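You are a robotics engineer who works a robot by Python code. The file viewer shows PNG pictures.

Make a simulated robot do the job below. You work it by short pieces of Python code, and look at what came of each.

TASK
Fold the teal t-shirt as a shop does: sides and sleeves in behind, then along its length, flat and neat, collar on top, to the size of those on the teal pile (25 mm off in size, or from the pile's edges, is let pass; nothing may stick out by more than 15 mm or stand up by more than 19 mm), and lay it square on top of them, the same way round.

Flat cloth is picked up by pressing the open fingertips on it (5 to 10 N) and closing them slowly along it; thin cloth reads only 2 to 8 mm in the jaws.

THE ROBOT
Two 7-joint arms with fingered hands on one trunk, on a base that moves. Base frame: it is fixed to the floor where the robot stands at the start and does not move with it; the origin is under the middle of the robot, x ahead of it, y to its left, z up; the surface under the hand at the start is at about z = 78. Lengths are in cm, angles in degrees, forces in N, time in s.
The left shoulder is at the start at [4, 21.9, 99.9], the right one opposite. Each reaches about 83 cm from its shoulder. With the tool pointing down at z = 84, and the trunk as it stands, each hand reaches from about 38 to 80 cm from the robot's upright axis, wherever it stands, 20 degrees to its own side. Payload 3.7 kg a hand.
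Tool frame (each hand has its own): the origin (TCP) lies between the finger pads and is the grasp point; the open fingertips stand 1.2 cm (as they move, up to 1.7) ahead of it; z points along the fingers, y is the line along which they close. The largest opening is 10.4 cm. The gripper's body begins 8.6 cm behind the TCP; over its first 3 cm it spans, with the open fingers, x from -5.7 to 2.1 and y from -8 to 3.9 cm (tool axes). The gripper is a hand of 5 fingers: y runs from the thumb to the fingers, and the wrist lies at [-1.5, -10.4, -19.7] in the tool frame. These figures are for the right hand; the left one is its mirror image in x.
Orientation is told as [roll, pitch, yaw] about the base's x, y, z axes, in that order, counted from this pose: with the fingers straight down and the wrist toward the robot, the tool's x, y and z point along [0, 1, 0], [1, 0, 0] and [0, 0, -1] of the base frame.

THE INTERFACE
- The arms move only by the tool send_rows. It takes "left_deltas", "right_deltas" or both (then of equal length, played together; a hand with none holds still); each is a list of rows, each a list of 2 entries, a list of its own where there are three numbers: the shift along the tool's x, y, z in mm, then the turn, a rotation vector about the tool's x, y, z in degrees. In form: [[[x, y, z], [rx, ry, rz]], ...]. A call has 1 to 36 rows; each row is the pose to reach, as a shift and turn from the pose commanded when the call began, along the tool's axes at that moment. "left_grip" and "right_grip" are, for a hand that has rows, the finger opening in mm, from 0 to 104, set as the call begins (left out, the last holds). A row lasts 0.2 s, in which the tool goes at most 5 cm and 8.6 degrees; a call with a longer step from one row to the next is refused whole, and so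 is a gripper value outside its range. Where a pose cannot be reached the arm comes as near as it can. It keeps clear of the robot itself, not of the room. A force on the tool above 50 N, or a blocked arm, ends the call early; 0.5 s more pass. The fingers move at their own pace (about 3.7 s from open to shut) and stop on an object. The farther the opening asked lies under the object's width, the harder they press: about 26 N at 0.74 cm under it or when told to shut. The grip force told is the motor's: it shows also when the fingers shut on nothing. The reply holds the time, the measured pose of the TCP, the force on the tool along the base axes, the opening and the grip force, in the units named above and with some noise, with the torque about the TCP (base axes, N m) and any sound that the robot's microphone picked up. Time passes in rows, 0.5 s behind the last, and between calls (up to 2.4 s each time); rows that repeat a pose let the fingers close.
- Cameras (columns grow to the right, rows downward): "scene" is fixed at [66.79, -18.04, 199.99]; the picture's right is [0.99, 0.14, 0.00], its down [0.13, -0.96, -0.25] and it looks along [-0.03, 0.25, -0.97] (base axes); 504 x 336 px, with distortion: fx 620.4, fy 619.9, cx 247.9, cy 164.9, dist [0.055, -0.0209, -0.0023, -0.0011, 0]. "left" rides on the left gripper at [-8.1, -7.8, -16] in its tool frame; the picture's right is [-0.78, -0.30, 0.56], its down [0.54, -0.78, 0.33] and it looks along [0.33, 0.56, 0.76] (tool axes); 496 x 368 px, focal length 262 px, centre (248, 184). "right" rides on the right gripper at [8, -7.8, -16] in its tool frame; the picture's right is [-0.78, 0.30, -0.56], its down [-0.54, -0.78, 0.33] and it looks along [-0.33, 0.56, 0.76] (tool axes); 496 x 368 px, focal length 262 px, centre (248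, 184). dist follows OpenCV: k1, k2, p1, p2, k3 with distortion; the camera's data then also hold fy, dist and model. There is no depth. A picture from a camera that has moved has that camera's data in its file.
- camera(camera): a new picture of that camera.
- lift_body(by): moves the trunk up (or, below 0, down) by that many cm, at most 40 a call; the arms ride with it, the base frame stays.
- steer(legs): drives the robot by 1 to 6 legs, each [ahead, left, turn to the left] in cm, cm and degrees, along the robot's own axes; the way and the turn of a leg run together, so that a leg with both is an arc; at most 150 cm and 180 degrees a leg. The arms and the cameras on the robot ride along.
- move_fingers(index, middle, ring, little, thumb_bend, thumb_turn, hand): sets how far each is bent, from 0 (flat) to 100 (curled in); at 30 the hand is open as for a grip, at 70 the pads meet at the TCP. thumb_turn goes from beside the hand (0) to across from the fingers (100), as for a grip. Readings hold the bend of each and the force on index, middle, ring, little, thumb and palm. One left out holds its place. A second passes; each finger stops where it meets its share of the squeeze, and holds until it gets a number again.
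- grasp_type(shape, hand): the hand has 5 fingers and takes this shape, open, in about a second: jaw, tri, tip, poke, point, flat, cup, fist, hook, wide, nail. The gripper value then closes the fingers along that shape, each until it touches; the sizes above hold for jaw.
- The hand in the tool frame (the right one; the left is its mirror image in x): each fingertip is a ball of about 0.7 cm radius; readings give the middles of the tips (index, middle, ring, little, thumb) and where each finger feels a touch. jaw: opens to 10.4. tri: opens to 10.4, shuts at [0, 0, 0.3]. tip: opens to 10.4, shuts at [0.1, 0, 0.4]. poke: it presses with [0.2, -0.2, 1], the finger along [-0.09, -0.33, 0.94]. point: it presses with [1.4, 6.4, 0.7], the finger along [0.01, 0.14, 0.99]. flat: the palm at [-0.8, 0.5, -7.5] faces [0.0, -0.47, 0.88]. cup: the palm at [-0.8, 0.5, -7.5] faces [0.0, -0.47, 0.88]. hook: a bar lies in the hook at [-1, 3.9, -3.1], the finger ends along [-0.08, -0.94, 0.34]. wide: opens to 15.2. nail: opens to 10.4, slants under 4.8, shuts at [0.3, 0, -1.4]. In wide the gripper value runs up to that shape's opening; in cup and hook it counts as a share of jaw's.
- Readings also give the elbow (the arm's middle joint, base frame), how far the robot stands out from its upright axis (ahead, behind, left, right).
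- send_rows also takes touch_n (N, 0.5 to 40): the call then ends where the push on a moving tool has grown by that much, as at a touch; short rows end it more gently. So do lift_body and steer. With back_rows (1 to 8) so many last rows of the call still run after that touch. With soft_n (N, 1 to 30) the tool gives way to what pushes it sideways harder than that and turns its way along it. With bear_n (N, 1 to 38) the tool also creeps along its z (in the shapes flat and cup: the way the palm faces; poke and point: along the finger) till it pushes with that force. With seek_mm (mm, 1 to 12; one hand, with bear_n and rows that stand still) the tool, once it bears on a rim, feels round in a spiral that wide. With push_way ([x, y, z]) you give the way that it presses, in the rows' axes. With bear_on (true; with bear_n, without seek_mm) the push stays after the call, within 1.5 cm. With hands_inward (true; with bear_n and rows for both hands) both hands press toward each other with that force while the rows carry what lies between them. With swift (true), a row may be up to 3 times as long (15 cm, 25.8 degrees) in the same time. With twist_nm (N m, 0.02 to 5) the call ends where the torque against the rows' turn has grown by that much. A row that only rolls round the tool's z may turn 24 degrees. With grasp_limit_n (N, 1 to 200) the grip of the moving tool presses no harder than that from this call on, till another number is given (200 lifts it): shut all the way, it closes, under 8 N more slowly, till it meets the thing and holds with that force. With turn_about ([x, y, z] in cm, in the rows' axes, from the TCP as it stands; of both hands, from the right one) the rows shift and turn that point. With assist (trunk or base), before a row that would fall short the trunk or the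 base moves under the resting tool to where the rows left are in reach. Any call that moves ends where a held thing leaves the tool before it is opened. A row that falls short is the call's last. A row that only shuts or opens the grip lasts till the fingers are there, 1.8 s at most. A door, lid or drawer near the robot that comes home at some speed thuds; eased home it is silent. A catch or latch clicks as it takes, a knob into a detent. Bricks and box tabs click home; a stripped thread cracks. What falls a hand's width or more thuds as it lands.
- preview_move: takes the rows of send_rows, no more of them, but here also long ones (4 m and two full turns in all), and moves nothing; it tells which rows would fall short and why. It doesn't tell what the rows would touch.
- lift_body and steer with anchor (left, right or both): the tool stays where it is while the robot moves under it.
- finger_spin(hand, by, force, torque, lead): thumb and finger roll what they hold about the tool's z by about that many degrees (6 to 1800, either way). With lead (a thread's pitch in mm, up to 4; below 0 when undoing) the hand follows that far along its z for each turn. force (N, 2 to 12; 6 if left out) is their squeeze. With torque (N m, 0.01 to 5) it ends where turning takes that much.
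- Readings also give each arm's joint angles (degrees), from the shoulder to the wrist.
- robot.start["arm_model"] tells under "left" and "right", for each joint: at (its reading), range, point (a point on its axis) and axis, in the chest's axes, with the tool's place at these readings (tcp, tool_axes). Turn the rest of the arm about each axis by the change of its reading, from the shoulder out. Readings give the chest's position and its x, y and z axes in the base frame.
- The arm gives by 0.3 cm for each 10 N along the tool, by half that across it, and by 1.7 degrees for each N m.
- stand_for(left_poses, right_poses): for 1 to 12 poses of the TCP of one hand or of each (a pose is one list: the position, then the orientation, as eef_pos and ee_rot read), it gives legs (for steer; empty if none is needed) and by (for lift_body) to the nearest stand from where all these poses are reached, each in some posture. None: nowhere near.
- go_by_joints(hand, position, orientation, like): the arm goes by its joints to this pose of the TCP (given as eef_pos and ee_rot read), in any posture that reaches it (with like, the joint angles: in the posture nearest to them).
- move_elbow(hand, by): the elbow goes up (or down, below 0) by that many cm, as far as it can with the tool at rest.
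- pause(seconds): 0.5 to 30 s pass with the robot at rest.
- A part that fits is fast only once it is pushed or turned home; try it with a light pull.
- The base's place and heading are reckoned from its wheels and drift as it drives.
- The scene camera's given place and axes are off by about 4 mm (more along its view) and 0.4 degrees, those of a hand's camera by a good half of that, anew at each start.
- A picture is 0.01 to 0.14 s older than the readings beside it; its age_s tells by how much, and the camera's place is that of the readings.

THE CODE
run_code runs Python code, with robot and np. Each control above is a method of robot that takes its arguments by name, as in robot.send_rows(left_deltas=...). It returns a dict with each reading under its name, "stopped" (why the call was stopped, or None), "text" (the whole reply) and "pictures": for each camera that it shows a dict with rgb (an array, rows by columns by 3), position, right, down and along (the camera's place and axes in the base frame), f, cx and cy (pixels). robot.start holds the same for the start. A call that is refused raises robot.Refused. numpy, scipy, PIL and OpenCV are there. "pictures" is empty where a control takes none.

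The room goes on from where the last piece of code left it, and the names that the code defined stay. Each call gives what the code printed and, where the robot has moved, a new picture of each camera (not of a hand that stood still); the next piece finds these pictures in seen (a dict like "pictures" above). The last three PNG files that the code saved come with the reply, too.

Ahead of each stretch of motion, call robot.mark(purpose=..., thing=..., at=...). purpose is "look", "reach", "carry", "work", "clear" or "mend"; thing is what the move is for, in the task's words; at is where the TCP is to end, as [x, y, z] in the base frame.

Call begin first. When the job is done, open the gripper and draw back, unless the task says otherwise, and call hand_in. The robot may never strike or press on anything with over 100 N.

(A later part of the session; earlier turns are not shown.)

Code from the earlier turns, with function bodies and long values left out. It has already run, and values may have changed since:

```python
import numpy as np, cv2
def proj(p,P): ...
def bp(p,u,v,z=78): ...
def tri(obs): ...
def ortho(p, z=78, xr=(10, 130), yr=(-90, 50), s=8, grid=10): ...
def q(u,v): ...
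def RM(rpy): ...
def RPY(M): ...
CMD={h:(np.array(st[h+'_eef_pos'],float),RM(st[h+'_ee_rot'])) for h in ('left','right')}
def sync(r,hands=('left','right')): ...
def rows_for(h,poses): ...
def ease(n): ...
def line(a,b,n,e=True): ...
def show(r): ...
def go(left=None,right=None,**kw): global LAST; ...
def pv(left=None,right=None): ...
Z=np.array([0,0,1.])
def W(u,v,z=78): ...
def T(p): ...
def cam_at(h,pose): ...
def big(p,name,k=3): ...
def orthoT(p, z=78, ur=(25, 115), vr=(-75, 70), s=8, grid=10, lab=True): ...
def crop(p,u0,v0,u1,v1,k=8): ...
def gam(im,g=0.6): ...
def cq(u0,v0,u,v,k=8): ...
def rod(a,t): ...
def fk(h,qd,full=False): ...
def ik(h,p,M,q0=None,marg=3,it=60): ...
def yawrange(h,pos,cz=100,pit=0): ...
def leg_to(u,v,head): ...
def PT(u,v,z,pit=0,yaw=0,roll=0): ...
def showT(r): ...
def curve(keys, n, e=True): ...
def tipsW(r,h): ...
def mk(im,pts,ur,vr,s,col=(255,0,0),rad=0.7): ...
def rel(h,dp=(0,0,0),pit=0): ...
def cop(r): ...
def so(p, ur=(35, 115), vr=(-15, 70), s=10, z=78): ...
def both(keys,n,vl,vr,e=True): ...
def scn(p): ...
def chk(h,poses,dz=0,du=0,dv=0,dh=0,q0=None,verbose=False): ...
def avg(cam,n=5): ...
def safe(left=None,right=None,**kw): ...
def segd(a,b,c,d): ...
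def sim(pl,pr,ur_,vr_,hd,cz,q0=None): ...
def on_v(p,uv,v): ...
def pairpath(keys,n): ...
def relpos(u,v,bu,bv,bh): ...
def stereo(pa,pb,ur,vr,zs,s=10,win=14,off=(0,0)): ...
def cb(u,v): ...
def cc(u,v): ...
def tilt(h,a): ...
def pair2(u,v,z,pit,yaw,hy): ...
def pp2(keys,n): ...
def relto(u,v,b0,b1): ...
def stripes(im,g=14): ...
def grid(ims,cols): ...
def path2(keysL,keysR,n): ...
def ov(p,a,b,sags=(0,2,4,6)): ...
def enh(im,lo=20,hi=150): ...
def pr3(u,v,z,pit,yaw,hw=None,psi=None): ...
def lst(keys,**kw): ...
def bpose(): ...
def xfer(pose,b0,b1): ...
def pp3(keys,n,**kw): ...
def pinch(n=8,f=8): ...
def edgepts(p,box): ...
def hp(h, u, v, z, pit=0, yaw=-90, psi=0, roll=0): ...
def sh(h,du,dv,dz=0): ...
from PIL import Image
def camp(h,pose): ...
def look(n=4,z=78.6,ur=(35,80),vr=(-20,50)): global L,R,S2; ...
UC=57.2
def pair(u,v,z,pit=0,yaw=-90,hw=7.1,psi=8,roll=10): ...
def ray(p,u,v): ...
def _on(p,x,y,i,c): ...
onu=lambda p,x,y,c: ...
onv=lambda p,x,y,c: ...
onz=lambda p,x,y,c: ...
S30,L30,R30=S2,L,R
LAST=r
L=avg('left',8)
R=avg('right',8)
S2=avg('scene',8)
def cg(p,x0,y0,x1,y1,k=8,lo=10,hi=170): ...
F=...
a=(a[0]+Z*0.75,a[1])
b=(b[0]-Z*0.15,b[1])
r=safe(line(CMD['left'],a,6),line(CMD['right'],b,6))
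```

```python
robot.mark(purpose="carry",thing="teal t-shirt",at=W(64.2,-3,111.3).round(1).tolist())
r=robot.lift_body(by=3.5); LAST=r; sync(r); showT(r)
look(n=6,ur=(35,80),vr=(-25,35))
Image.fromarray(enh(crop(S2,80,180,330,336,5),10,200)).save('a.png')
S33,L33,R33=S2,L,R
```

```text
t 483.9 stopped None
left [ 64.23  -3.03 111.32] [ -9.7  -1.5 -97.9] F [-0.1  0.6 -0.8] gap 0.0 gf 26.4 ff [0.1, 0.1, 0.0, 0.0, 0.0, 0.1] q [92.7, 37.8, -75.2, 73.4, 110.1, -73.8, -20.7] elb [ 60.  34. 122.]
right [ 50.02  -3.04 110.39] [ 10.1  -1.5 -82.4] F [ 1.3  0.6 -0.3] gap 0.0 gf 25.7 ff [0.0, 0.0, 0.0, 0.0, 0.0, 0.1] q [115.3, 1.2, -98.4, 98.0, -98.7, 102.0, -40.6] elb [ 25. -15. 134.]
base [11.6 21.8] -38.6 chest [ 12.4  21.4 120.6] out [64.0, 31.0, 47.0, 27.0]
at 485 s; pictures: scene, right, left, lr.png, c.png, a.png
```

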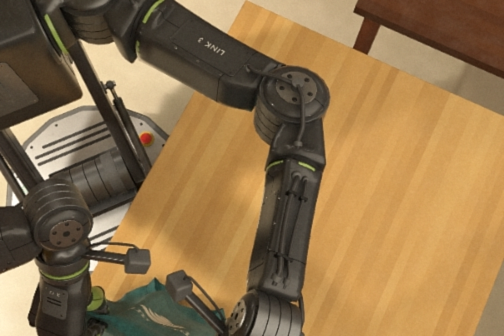

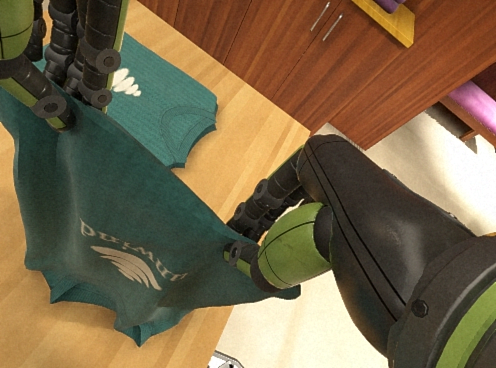

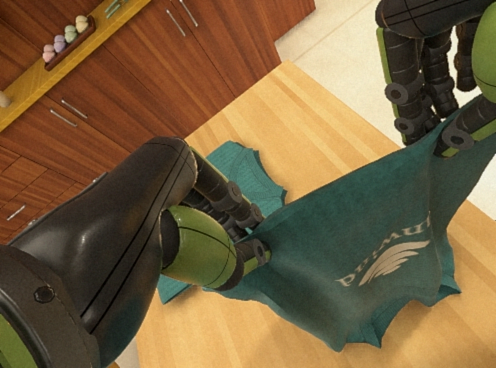

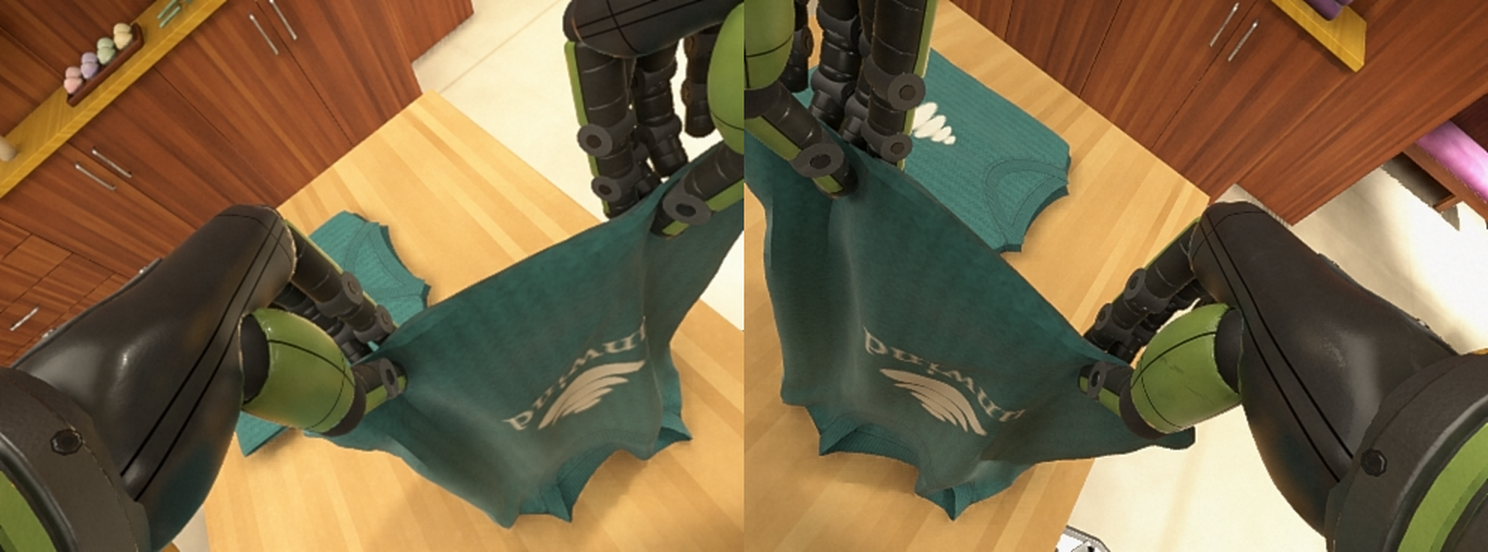

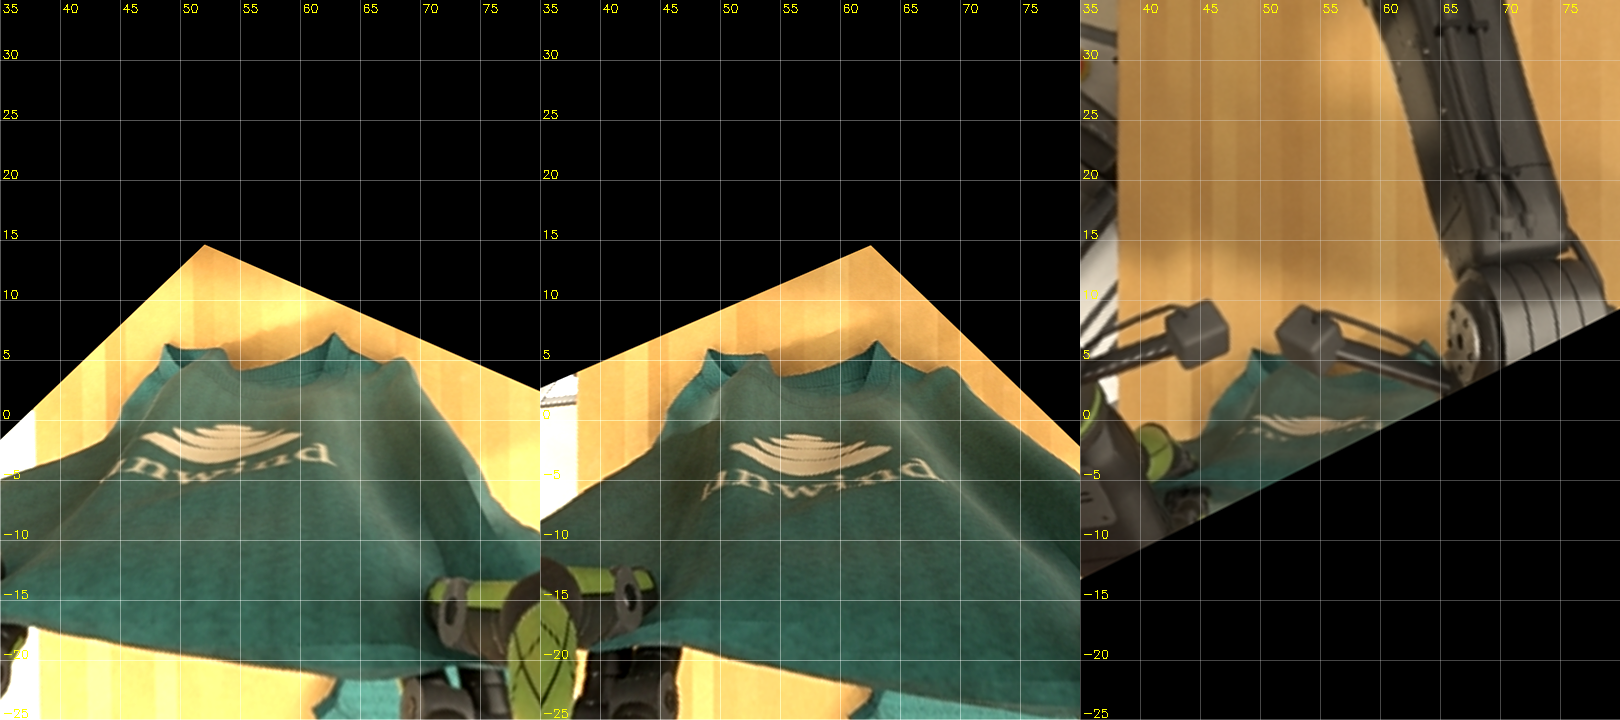

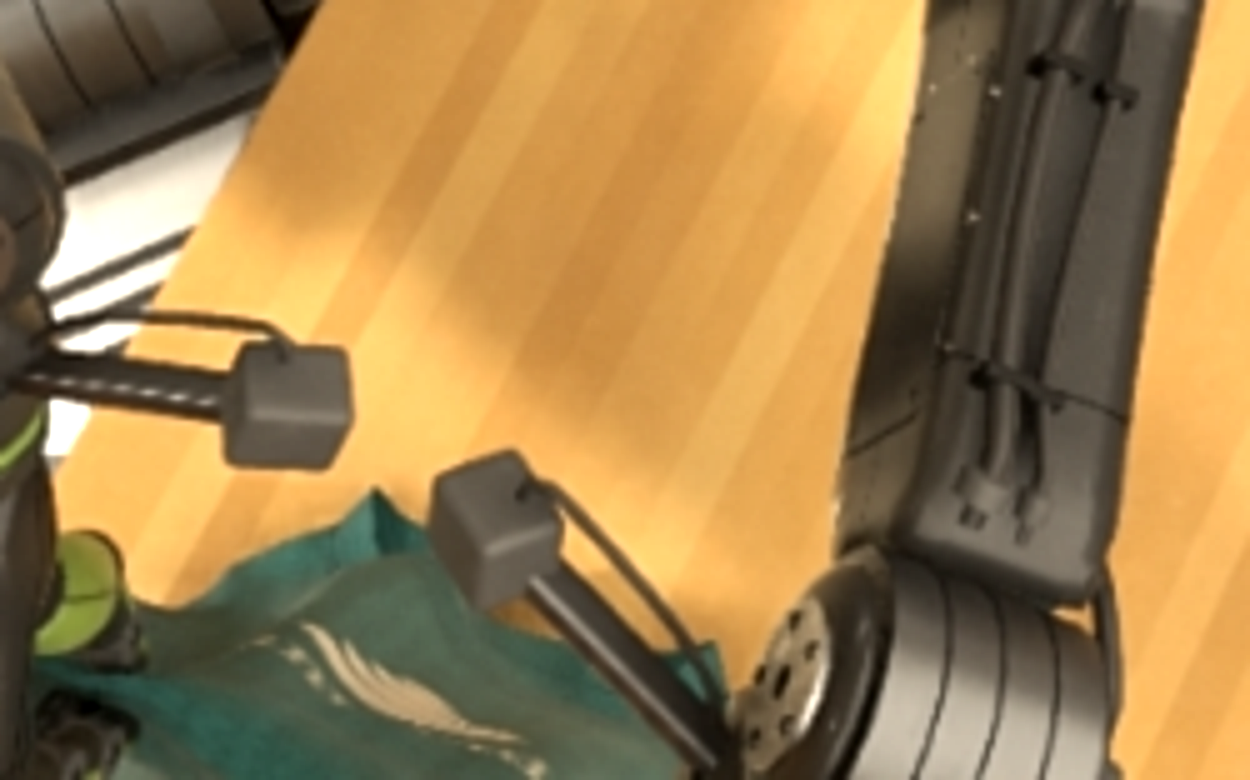

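```python
def pair2(u,v,z,yaw,pl_=0,pr_=0,hw=7.1,psi=8,roll=10,dz=0,df=0):
    # dz: left higher than right; df: left farther ahead than right
    c,s=np.cos(np.radians(yaw)),np.sin(np.radians(yaw))
    return (hp('left',u-s*hw+c*df/2,v+c*hw+s*df/2,z+dz/2,pl_,yaw,psi,roll),hp('right',u+s*hw-c*df/2,v-c*hw-s*df/2,z-dz/2,pr_,yaw,psi,roll))
def path2(keys,n):
    from scipy.interpolate import PchipInterpolator
    K=np.array(keys,float); D=np.abs(np.diff(K,axis=0))
    d=np.linalg.norm(D[:,:3],axis=1)+0.2*D[:,3]+0.15*D[:,4:6].max(1)+1e-6
    s=np.r_[0,np.cumsum(d)]; s/=s[-1]; f=PchipInterpolator(s,K)
    ps=[pair2(*f(t)) for t in np.clip(ease(n),0,1)]
    return [p[0] for p in ps],[p[1] for p in ps]
def camd(pl,pr): return [round(float(np.linalg.norm(camp('left',x)-camp('right',y))),1) for x,y in zip(pl,pr)]
K0=(57.13,-3.03,110.85,-90,0,0,7.1,8,10,0.9,0)
keys=[K0,(56.5,-4.5,113.3,-80,12,4,7.1,7,8,0.8,0),(54.5,-7.5,113.6,-58,34,16,7.1,5,3,0.6,0),(52,-9.5,113.6,-36,56,34,7.1,4,1,0.4,0)]
pl,pr=path2(keys,28)
print(camd(pl,pr)); _=pv(pl,pr)
b=bpose(); o,qs,G=sim(pl,pr,b[0]+0.7,b[1]-0.3,b[2],120.6); print(o.round(1)[::3]); print(qs)
```

```text
[6.3, 6.2, 6.1, 6.0, 5.9, 5.8, 5.7, 5.7, 5.6, 5.5, 5.5, 5.5, 5.5, 5.6, 5.7, 5.8, 6.0, 6.2, 6.3, 6.4, 6.5, 6.6, 6.7, 6.7, 6.8, 6.8, 6.8, 6.8]
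every row is in reach
left fingertips at the last pose, as now bent (base frame): [[51.1, -22.0, 113.5], [52.6, -20.9, 113.4], [54.1, -20.3, 113.6], [56.1, -20.4, 114.1], [51.3, -20.9, 115.0]]
right fingertips at the last pose, as now bent (base frame): [[40.6, -29.4, 113.3], [39.3, -30.4, 113.2], [38.1, -31.7, 113.2], [37.4, -33.2, 114.1], [39.3, -28.7, 114.3]]
[[ 0.   0.  14.2 14.9 40.5 13.7]
 [ 0.   0.  14.2 14.5 37.9 15.1]
 [ 0.   0.  14.2 14.  34.3 17.3]
 [ 0.   0.  14.2 13.3 30.2 20.4]
 [ 0.   0.  14.2 12.4 24.9 23.4]
 [ 0.   0.  14.2 11.7 18.8 25.3]
 [ 0.   0.  14.2 11.5 12.9 25.5]
 [ 0.   0.  14.2 11.2  7.6 23.8]
 [ 0.   0.  14.2 11.1  3.6 20.8]
 [ 0.   0.  14.2 11.   1.1 17.9]]
{'left': array([ 103.14397805,    6.63794098,  -91.98903207,   36.77155578,
        112.5567158 , -113.93645319,   35.42598821]), 'right': array([ 105.98608683,   17.88150894,  -88.89894506,   66.64111291,
        -78.16871161,   97.10917969, -135.16517379])}
at 485 s; pictures: scene
```

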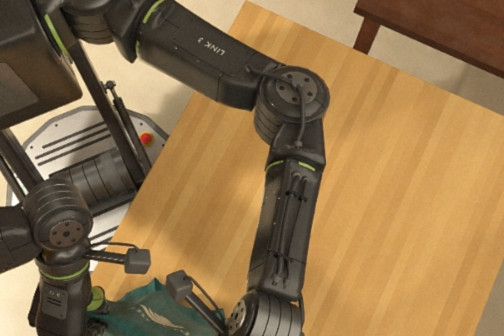

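```python
keys=[K0,(56.3,-4.2,113.3,-80,13,2,7.1,7.5,9,0.8,0),(53.5,-6.5,113.6,-58,33,12,7.1,5.5,4,0.6,0),(50,-8,113.6,-36,51,30,7.1,4,1,0.4,0)]
pl,pr=path2(keys,28)
print(camd(pl,pr)); _=pv(pl,pr)
o,qs,G=sim(pl,pr,b[0]+0.7,b[1]-0.3,b[2],120.6); print(o.round(1)[::3]); print(qs)
# what each camera would see of the hem corners
def campic(h,pose):
    p,M=pose; s=1 if h=='right' else -1
    return dict(position=p+M@np.array([8*s,-7.8,-16]),right=M@np.array([-0.78,0.30*s,-0.56*s]),down=M@np.array([-0.54*s,-0.78,0.33]),along=M@np.array([-0.33*s,0.56,0.76]),f=262,cx=248,cy=184)
for h,ps in (('left',pl),('right',pr)):
    c=campic(h,ps[-1]); print(h,T(c['position']).round(1))
    for sgn in (1,-1):
        y=np.radians(-36); P=W(50-np.sin(y)*14*sgn,-8+np.cos(y)*14*sgn,86)
        d=P-c['position']; print(sgn,(248+262*(d@c['right'])/(d@c['along'])).round(),(184+262*(d@c['down'])/(d@c['along'])).round())
```

```text
[6.4, 6.4, 6.4, 6.5, 6.5, 6.6, 6.7, 6.9, 7.0, 7.0, 7.0, 7.0, 7.0, 7.0, 7.0, 7.1, 7.2, 7.2, 7.2, 7.2, 7.2, 7.1, 7.0, 6.9, 6.8, 6.7, 6.6, 6.5]
every row is in reach
left fingertips at the last pose, as now bent (base frame): [[49.8, -20.0, 113.5], [51.3, -18.8, 113.4], [52.7, -18.2, 113.6], [54.7, -18.3, 114.2], [49.9, -18.7, 114.9]]
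right fingertips at the last pose, as now bent (base frame): [[39.2, -27.3, 113.3], [37.9, -28.3, 113.2], [36.7, -29.6, 113.2], [36.0, -31.1, 114.2], [37.8, -26.6, 114.2]]
[[ 0.   0.  14.2 15.  40.3 13.7]
 [ 0.   0.  14.2 14.9 37.2 14.9]
 [ 0.   0.  14.2 14.8 33.3 17. ]
 [ 0.   0.  14.2 14.4 29.4 20.3]
 [ 0.   0.  14.2 13.6 25.  23.8]
 [ 0.   0.  14.2 12.8 20.  26.3]
 [ 0.   0.  14.2 12.3 15.4 27.3]
 [ 0.   0.  14.2 11.8 11.7 26.3]
 [ 0.   0.  14.2 11.3  9.2 23.9]
 [ 0.   0.  14.2 10.9  7.9 21.4]]
{'left': array([ 105.20325511,   15.75703608,  -91.73121358,   57.82804952,
        114.04601664, -107.11026944,   46.2153734 ]), 'right': array([ 107.73191541,   23.08287647,  -89.40319813,   79.58354368,
        -78.95440562,   93.64570213, -127.91736072])}
left [ 55.9 -12.3 130.4]
1 231.0 170.0
-1 371.0 58.0
right [ 50.7  -8.4 131.5]
1 84.0 111.0
-1 230.0 215.0
at 485 s; pictures: scene
```

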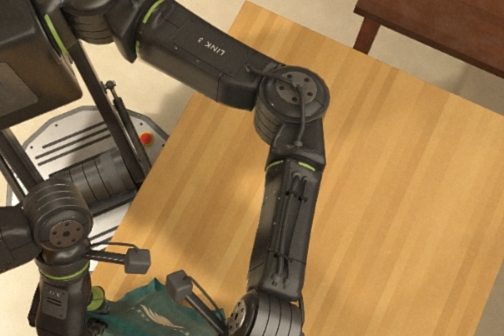

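```python
keys=[K0,(56.3,-4.2,113.3,-80,9,8,7.1,8,10,0.9,0),(53.5,-6.5,113.6,-58,29,28,7.1,8,10,0.9,0),(49.5,-7.6,113.6,-36,50,49,7.1,8,10,0.9,0)]
pl,pr=path2(keys,30)
print(min(camd(pl,pr)))
o,qs,G=sim(pl,pr,b[0]+0.7,b[1]-0.3,b[2],120.6); print(o.round(1)[::5]); print(qs)
robot.mark(purpose="carry",thing="teal t-shirt",at=pl[-1][0].round(1).tolist())
r=safe(pl,pr); showT(r)
KC=keys[-1]
look(n=6,z=85,ur=(30,75),vr=(-35,20))
S34,L34,R34=S2,L,R
```

```text
6.3
[[ 0.   0.  14.2 15.  40.7 13.9]
 [ 0.   0.  14.2 15.  37.2 18.1]
 [ 0.   0.  14.2 15.  32.5 25. ]
 [ 0.   0.  14.2 15.  25.7 28.8]
 [ 0.   0.  14.2 15.  19.8 25.2]
 [ 0.   0.  14.2 15.  16.4 17.8]]
{'left': array([103.95624974,  23.70878609, -88.83172121,  67.07912783,
       117.22819545, -99.57008311,  51.36832706]), 'right': array([ 100.3960005 ,   20.41838755,  -83.86152615,   63.68724984,
        -67.95053193,  102.24401081, -133.42906299])}
t 492.4 stopped None
left [ 53.66  -1.85 114.12] [-19.3  48.2 -48.1] F [-0.4  0.4 -1.3] gap 0.0 gf 25.6 ff [0.0, 0.0, 0.0, 0.0, 0.0, 0.0] q [103.8, 24.5, -87.7, 68.3, 117.0, -100.1, 52.1] elb [ 58.  27. 128.]
right [ 45.32 -13.37 113.21] [ 18.7  47.3 -24.6] F [ 1.2  0.8 -0.8] gap 0.0 gf 25.7 ff [0.0, 0.0, 0.0, 0.1, 0.1, 0.0] q [100.2, 20.4, -82.5, 64.4, -68.6, 103.0, -132.2] elb [ 19. -24. 126.]
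base [11.6 21.8] -38.6 chest [ 12.3  21.2 120.6] out [62.0, 31.0, 40.0, 38.0]
at 493 s; pictures: scene, right, left, lr.png, c.png
```

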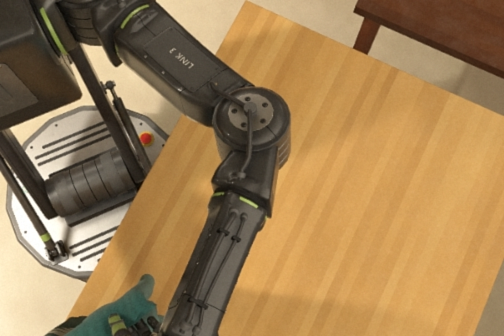

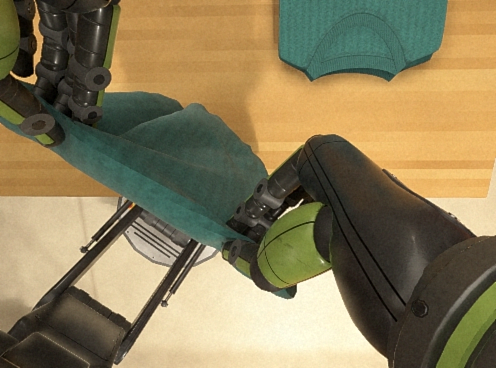

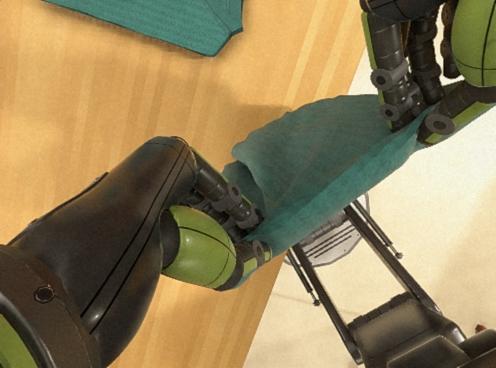

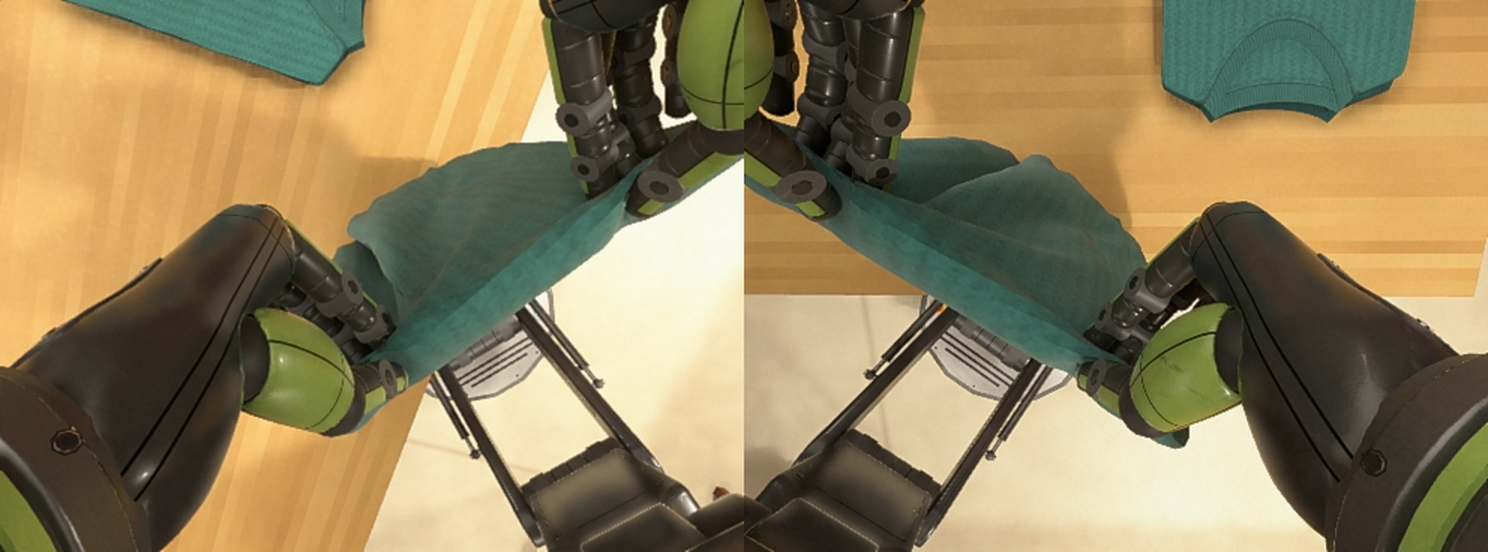

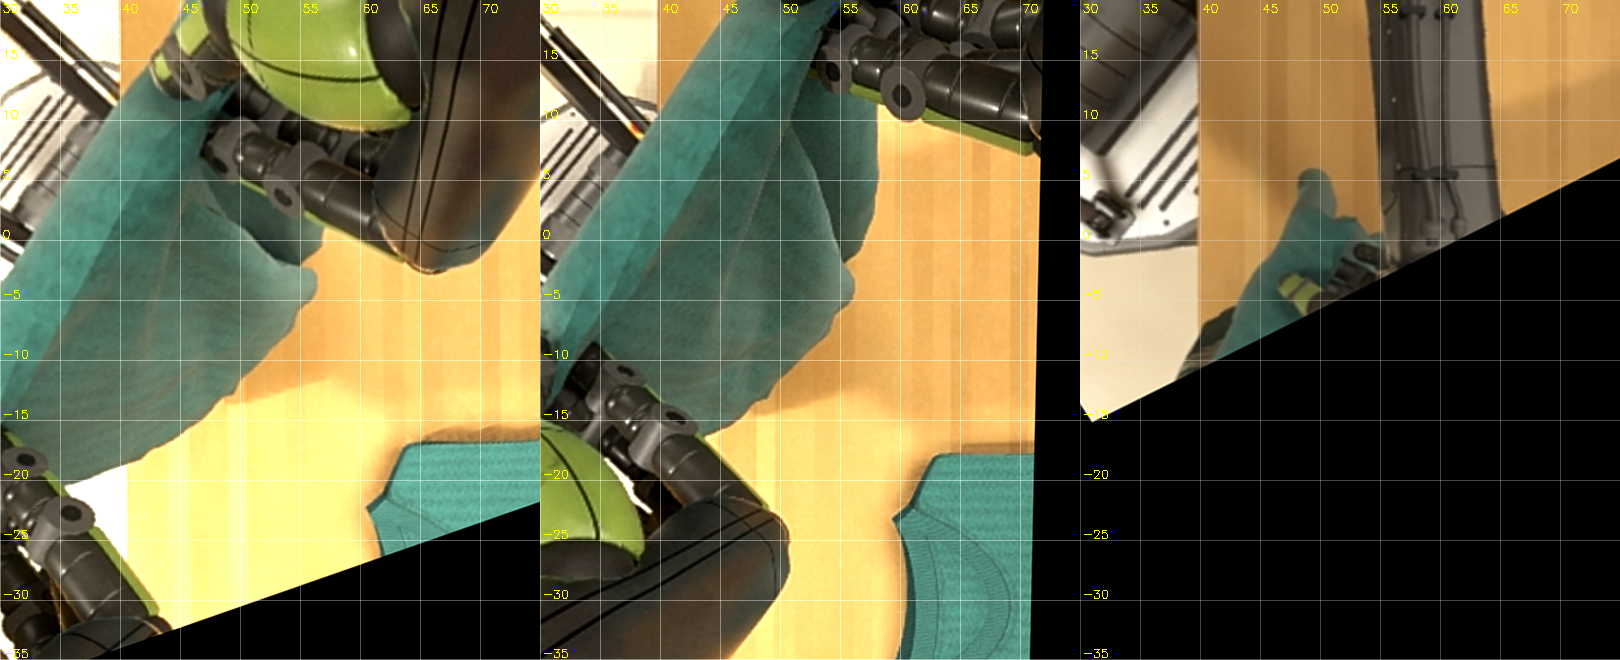

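```python
L=avg('left',10); R=avg('right',10)
Image.fromarray(np.hstack([cg(L,200,60,440,290,4,15,130),cg(R,40,60,280,290,4,15,130)])).save('a.png')
def pframe(K):
    y=np.radians(K[3]); c=W(K[0],K[1],0); f=W(np.cos(y),np.sin(y),0); s=W(-np.sin(y),np.cos(y),0); return c,f,s
def toP(X,K):
    c,f,s=pframe(K); return np.array([(X-c)@f,(X-c)@s,X[2]]).round(1)
def orthoP(p,K,z,fr=(-12,14),sr=(-22,22),k=16):
    # picture: up = ahead, left = left
    c,f,s=pframe(K); ss=np.arange(sr[1],sr[0],-1/k); ff=np.arange(fr[1],fr[0],-1/k)
    A,B=np.meshgrid(ss,ff); uv=proj(p,c+A[...,None]*s+B[...,None]*f+z*Z); uv=np.nan_to_num(uv,nan=-10).astype(np.float32)
    im=np.ascontiguousarray(enh(cv2.remap(p['rgb'],uv[...,0],uv[...,1],cv2.INTER_CUBIC),10,170))
    for x in range(-20,21,5):
        if sr[0]<x<sr[1]: cc=int((sr[1]-x)*k); im[:,cc]=(im[:,cc]*0.7+70); cv2.putText(im,str(x),(cc+2,12),0,0.4,(255,255,0),1)
    for x in range(-40,41,5):
        if fr[0]<x<fr[1]: rr=int((fr[1]-x)*k); im[rr]=(im[rr]*0.7+70); cv2.putText(im,str(x),(2,rr-2),0,0.4,(255,255,0),1)
    return im
Image.fromarray(np.vstack([np.hstack([orthoP(L,KC,z),orthoP(R,KC,z)]) for z in (84,87)])).save('b.png')
print(toP(L['position'],KC),toP(R['position'],KC))
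```

```text
[  7.3   3.1 131.7] [  6.9  -3.  130.9]
at 493 s; pictures: a.png, b.png
```

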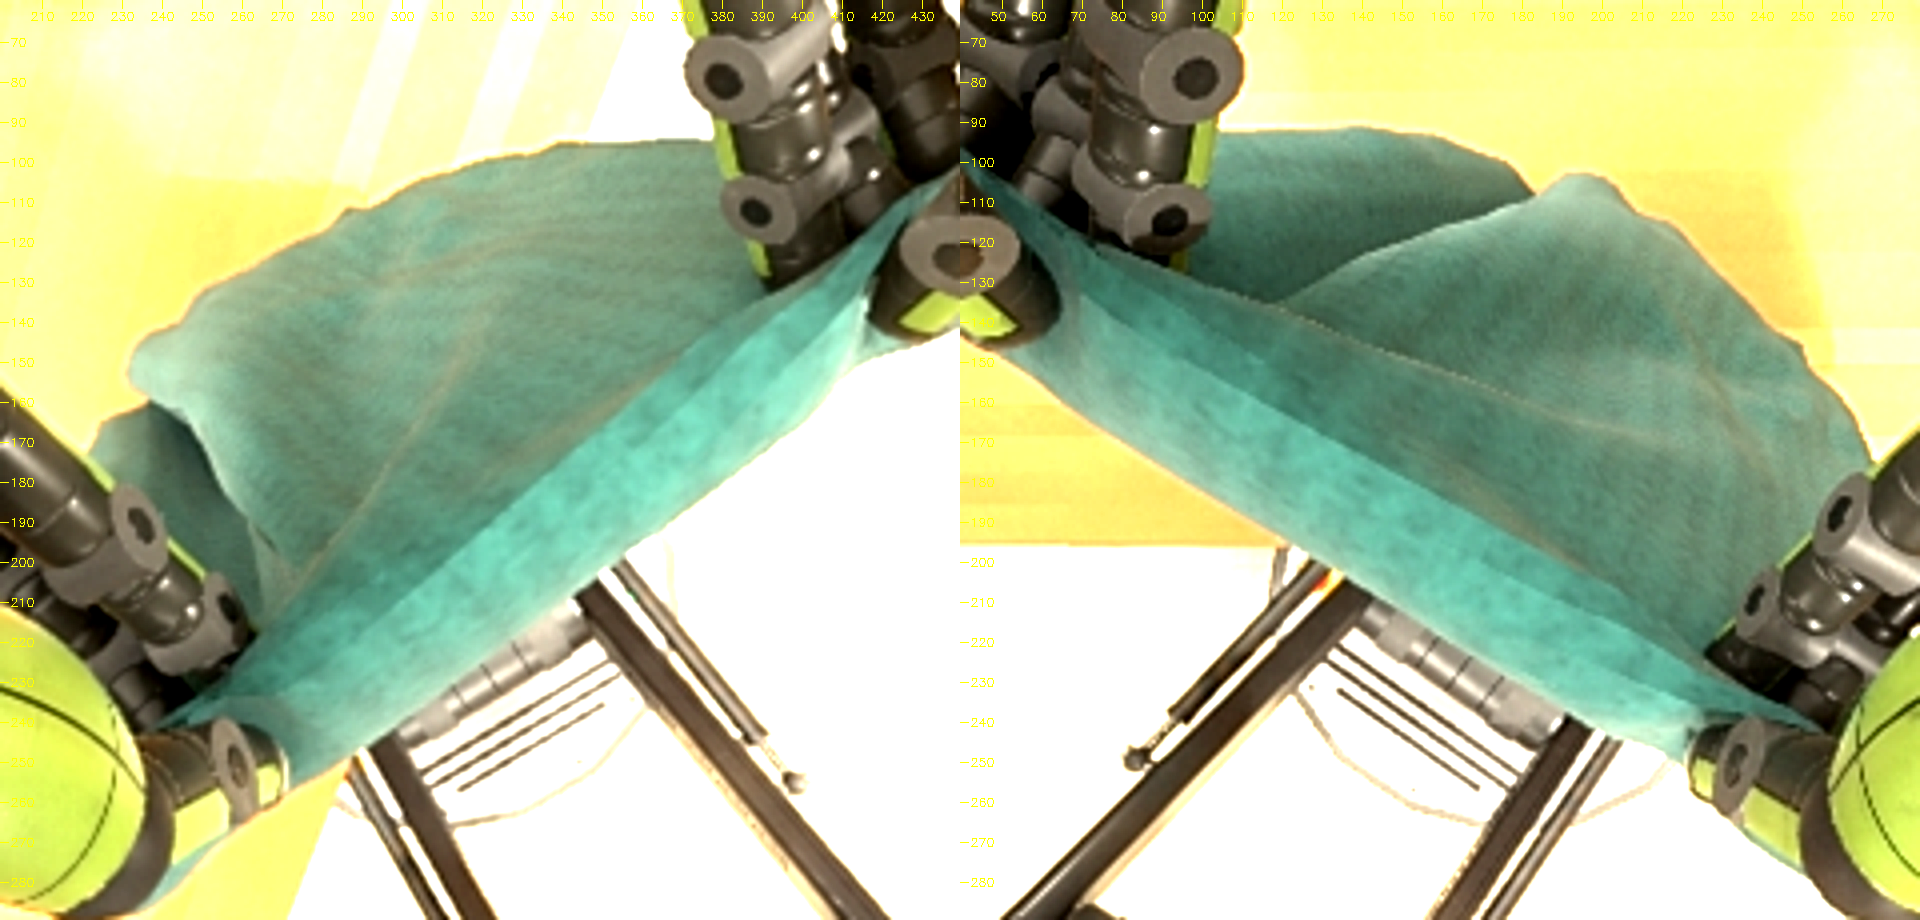

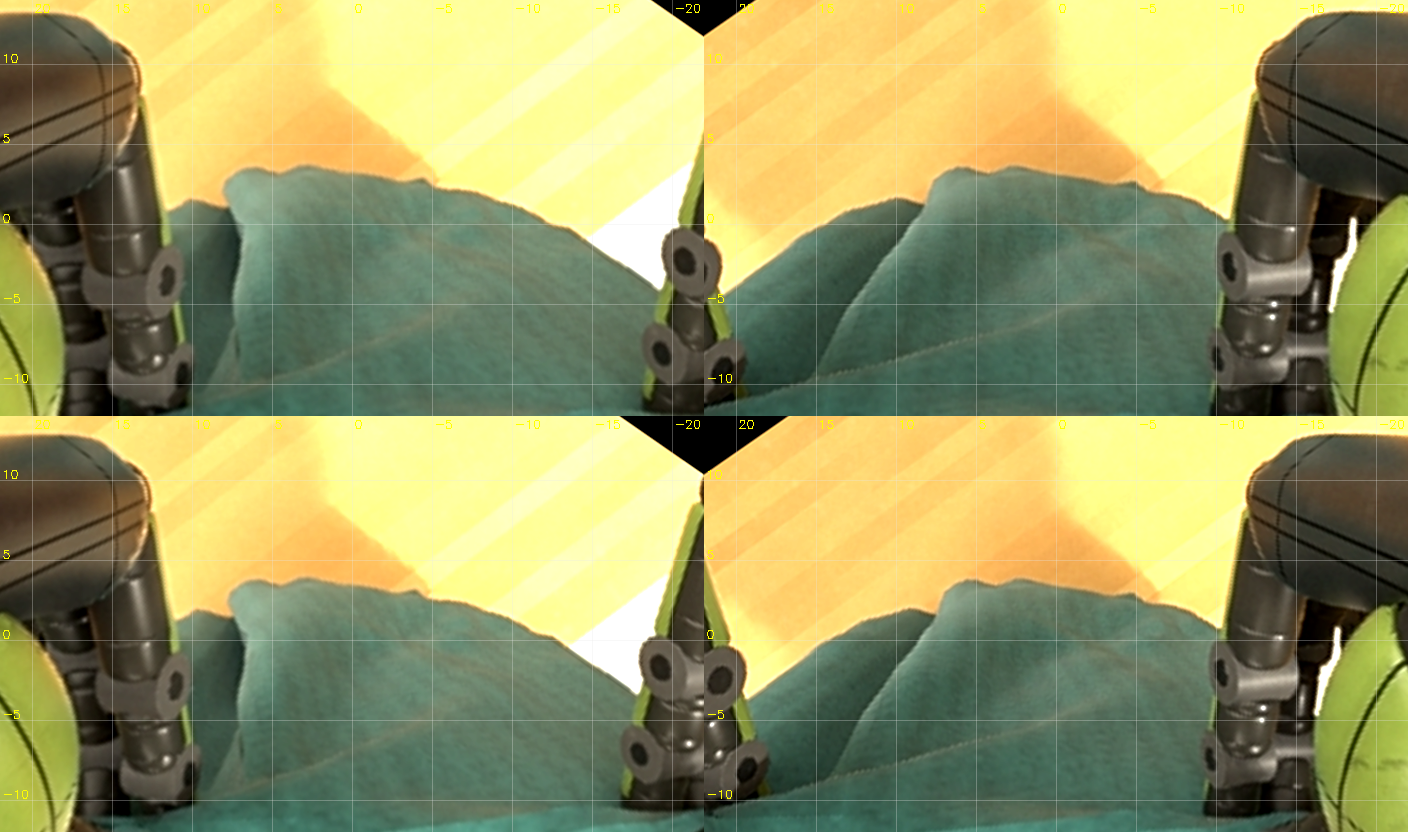

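```python
keys=[KC,(49.5,-7.6,113.6,-36,50,36,7.12,6.5,6,0.7,0),(49.5,-7.6,113.6,-36,50,26,7.2,3,-4,0.5,0)]
pl,pr=path2(keys,12)
print(camd(pl,pr))
robot.mark(purpose="carry",thing="teal t-shirt",at=pl[-1][0].round(1).tolist())
r=safe(pl,pr); showT(r)
KC=keys[-1]
L=avg('left',8); R=avg('right',8)
Image.fromarray(np.hstack([cg(L,180,40,460,290,3,15,130),cg(R,0,60,280,310,3,15,130)])).save('a.png')
Image.fromarray(np.hstack([orthoP(L,KC,84),orthoP(R,KC,84)])).save('b.png')
```

```text
[6.3, 6.2, 6.1, 5.9, 5.7, 5.6, 5.7, 5.8, 6.1, 6.6, 7.2, 7.8]
t 495.3 stopped None
left [ 53.71  -1.83 113.98] [  0.1  50.3 -40.8] F [-0.3 -0.3 -1. ] gap 0.0 gf 25.7 ff [0.0, 0.0, 0.0, 0.0, 0.0, 0.1] q [107.1, 15.2, -93.3, 60.3, 113.2, -108.6, 45.8] elb [ 56.  23. 130.]
right [ 45.2  -13.44 113.51] [ -2.4  26.4 -32.7] F [ 0.8  1.1 -0.8] gap 0.0 gf 26.3 ff [0.0, 0.0, 0.0, 0.0, 0.0, 0.1] q [108.0, 22.5, -87.4, 84.6, -84.4, 96.6, -124.8] elb [ 17. -24. 130.]
base [11.6 21.8] -38.6 chest [ 12.2  21.3 120.6] out [61.0, 31.0, 35.0, 39.0]
at 497 s; pictures: scene, right, left, a.png, b.png
```

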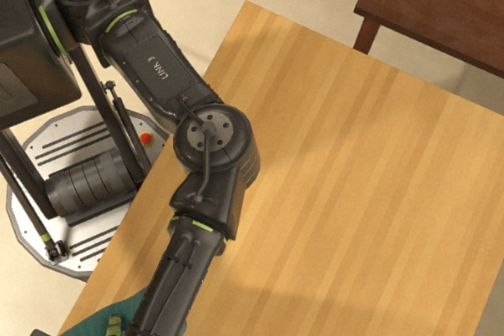

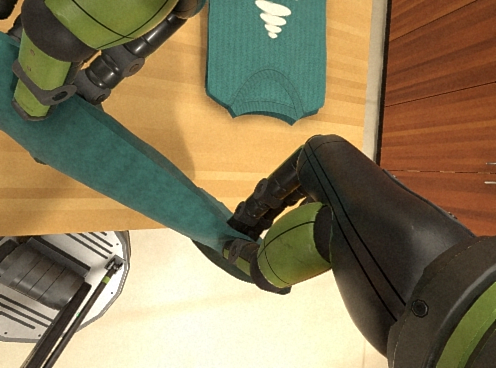

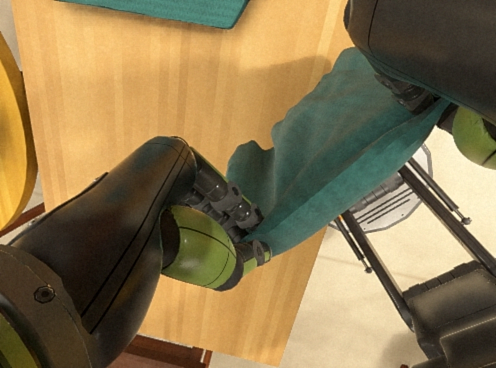

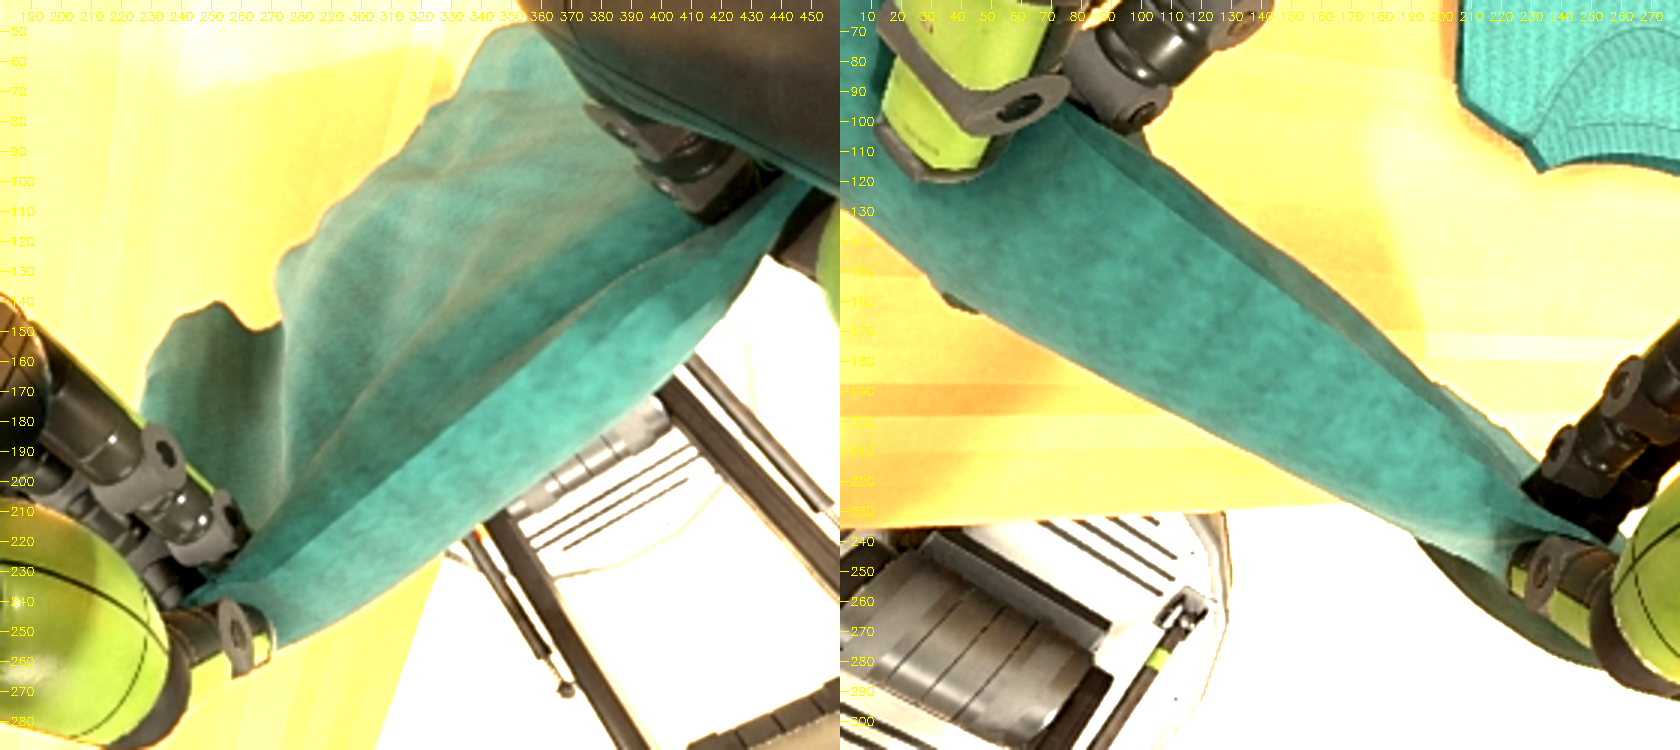

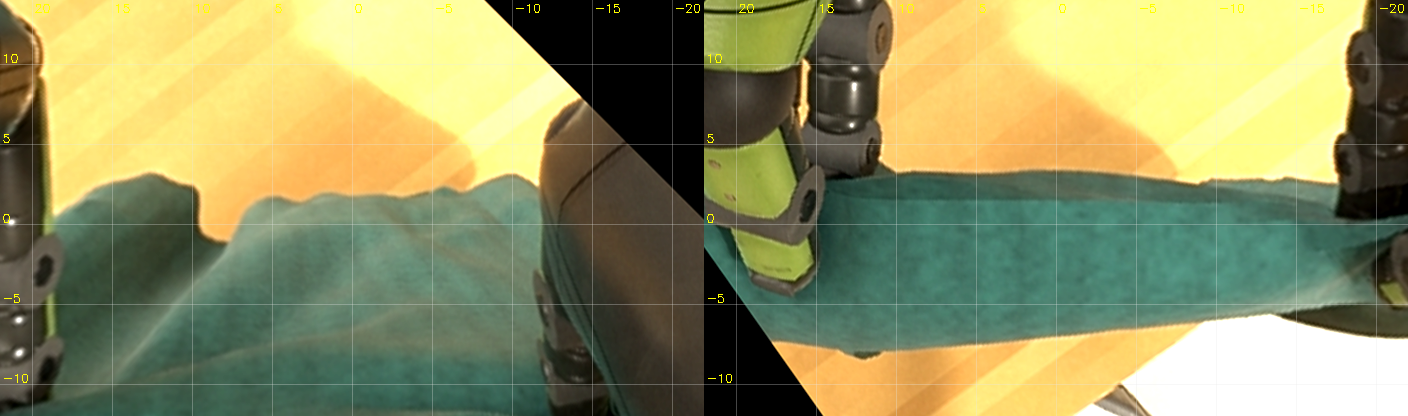

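```python
def step2(K,n=5,z=84,shots=8):
    global KC,L,R,r
    pl,pr=path2([KC,K],n)
    assert min(camd(pl,pr))>5.5, camd(pl,pr)
    r=safe(pl,pr); showT(r); KC=K
    L=avg('left',shots); R=avg('right',shots)
    Image.fromarray(np.hstack([cg(L,180,40,460,290,3,15,130),cg(R,0,60,280,310,3,15,130)])).save('a.png')
    Image.fromarray(np.hstack([orthoP(L,KC,z),orthoP(R,KC,z)])).save('b.png')
L35,R35,K35=L,R,KC
robot.mark(purpose="carry",thing="teal t-shirt, hanging it straight",at=CMD['left'][0].round(1).tolist())
step2((49.5,-7.6,113.6,-36,50,26,7.25,3,-4,-1.0,0),4)
```

```text
t 497.6 stopped None
left [ 53.7   -1.75 113.2 ] [  0.   50.3 -40.8] F [-0.3 -0.5 -1. ] gap 0.0 gf 26.7 ff [0.0, 0.1, 0.0, 0.0, 0.0, 0.1] q [106.3, 15.7, -93.3, 61.5, 112.8, -107.7, 46.2] elb [ 56.  23. 129.]
right [ 45.21 -13.45 114.14] [ -2.3  26.5 -32.7] F [ 1.   0.8 -1.1] gap 0.0 gf 26.4 ff [0.0, 0.0, 0.0, 0.0, 0.1, 0.1] q [108.5, 22.3, -87.0, 83.8, -83.9, 97.3, -125.2] elb [ 17. -24. 130.]
base [11.6 21.8] -38.6 chest [ 12.3  21.2 120.6] out [61.0, 31.0, 35.0, 39.0]
at 498 s; pictures: scene, right, left, a.png, b.png
```

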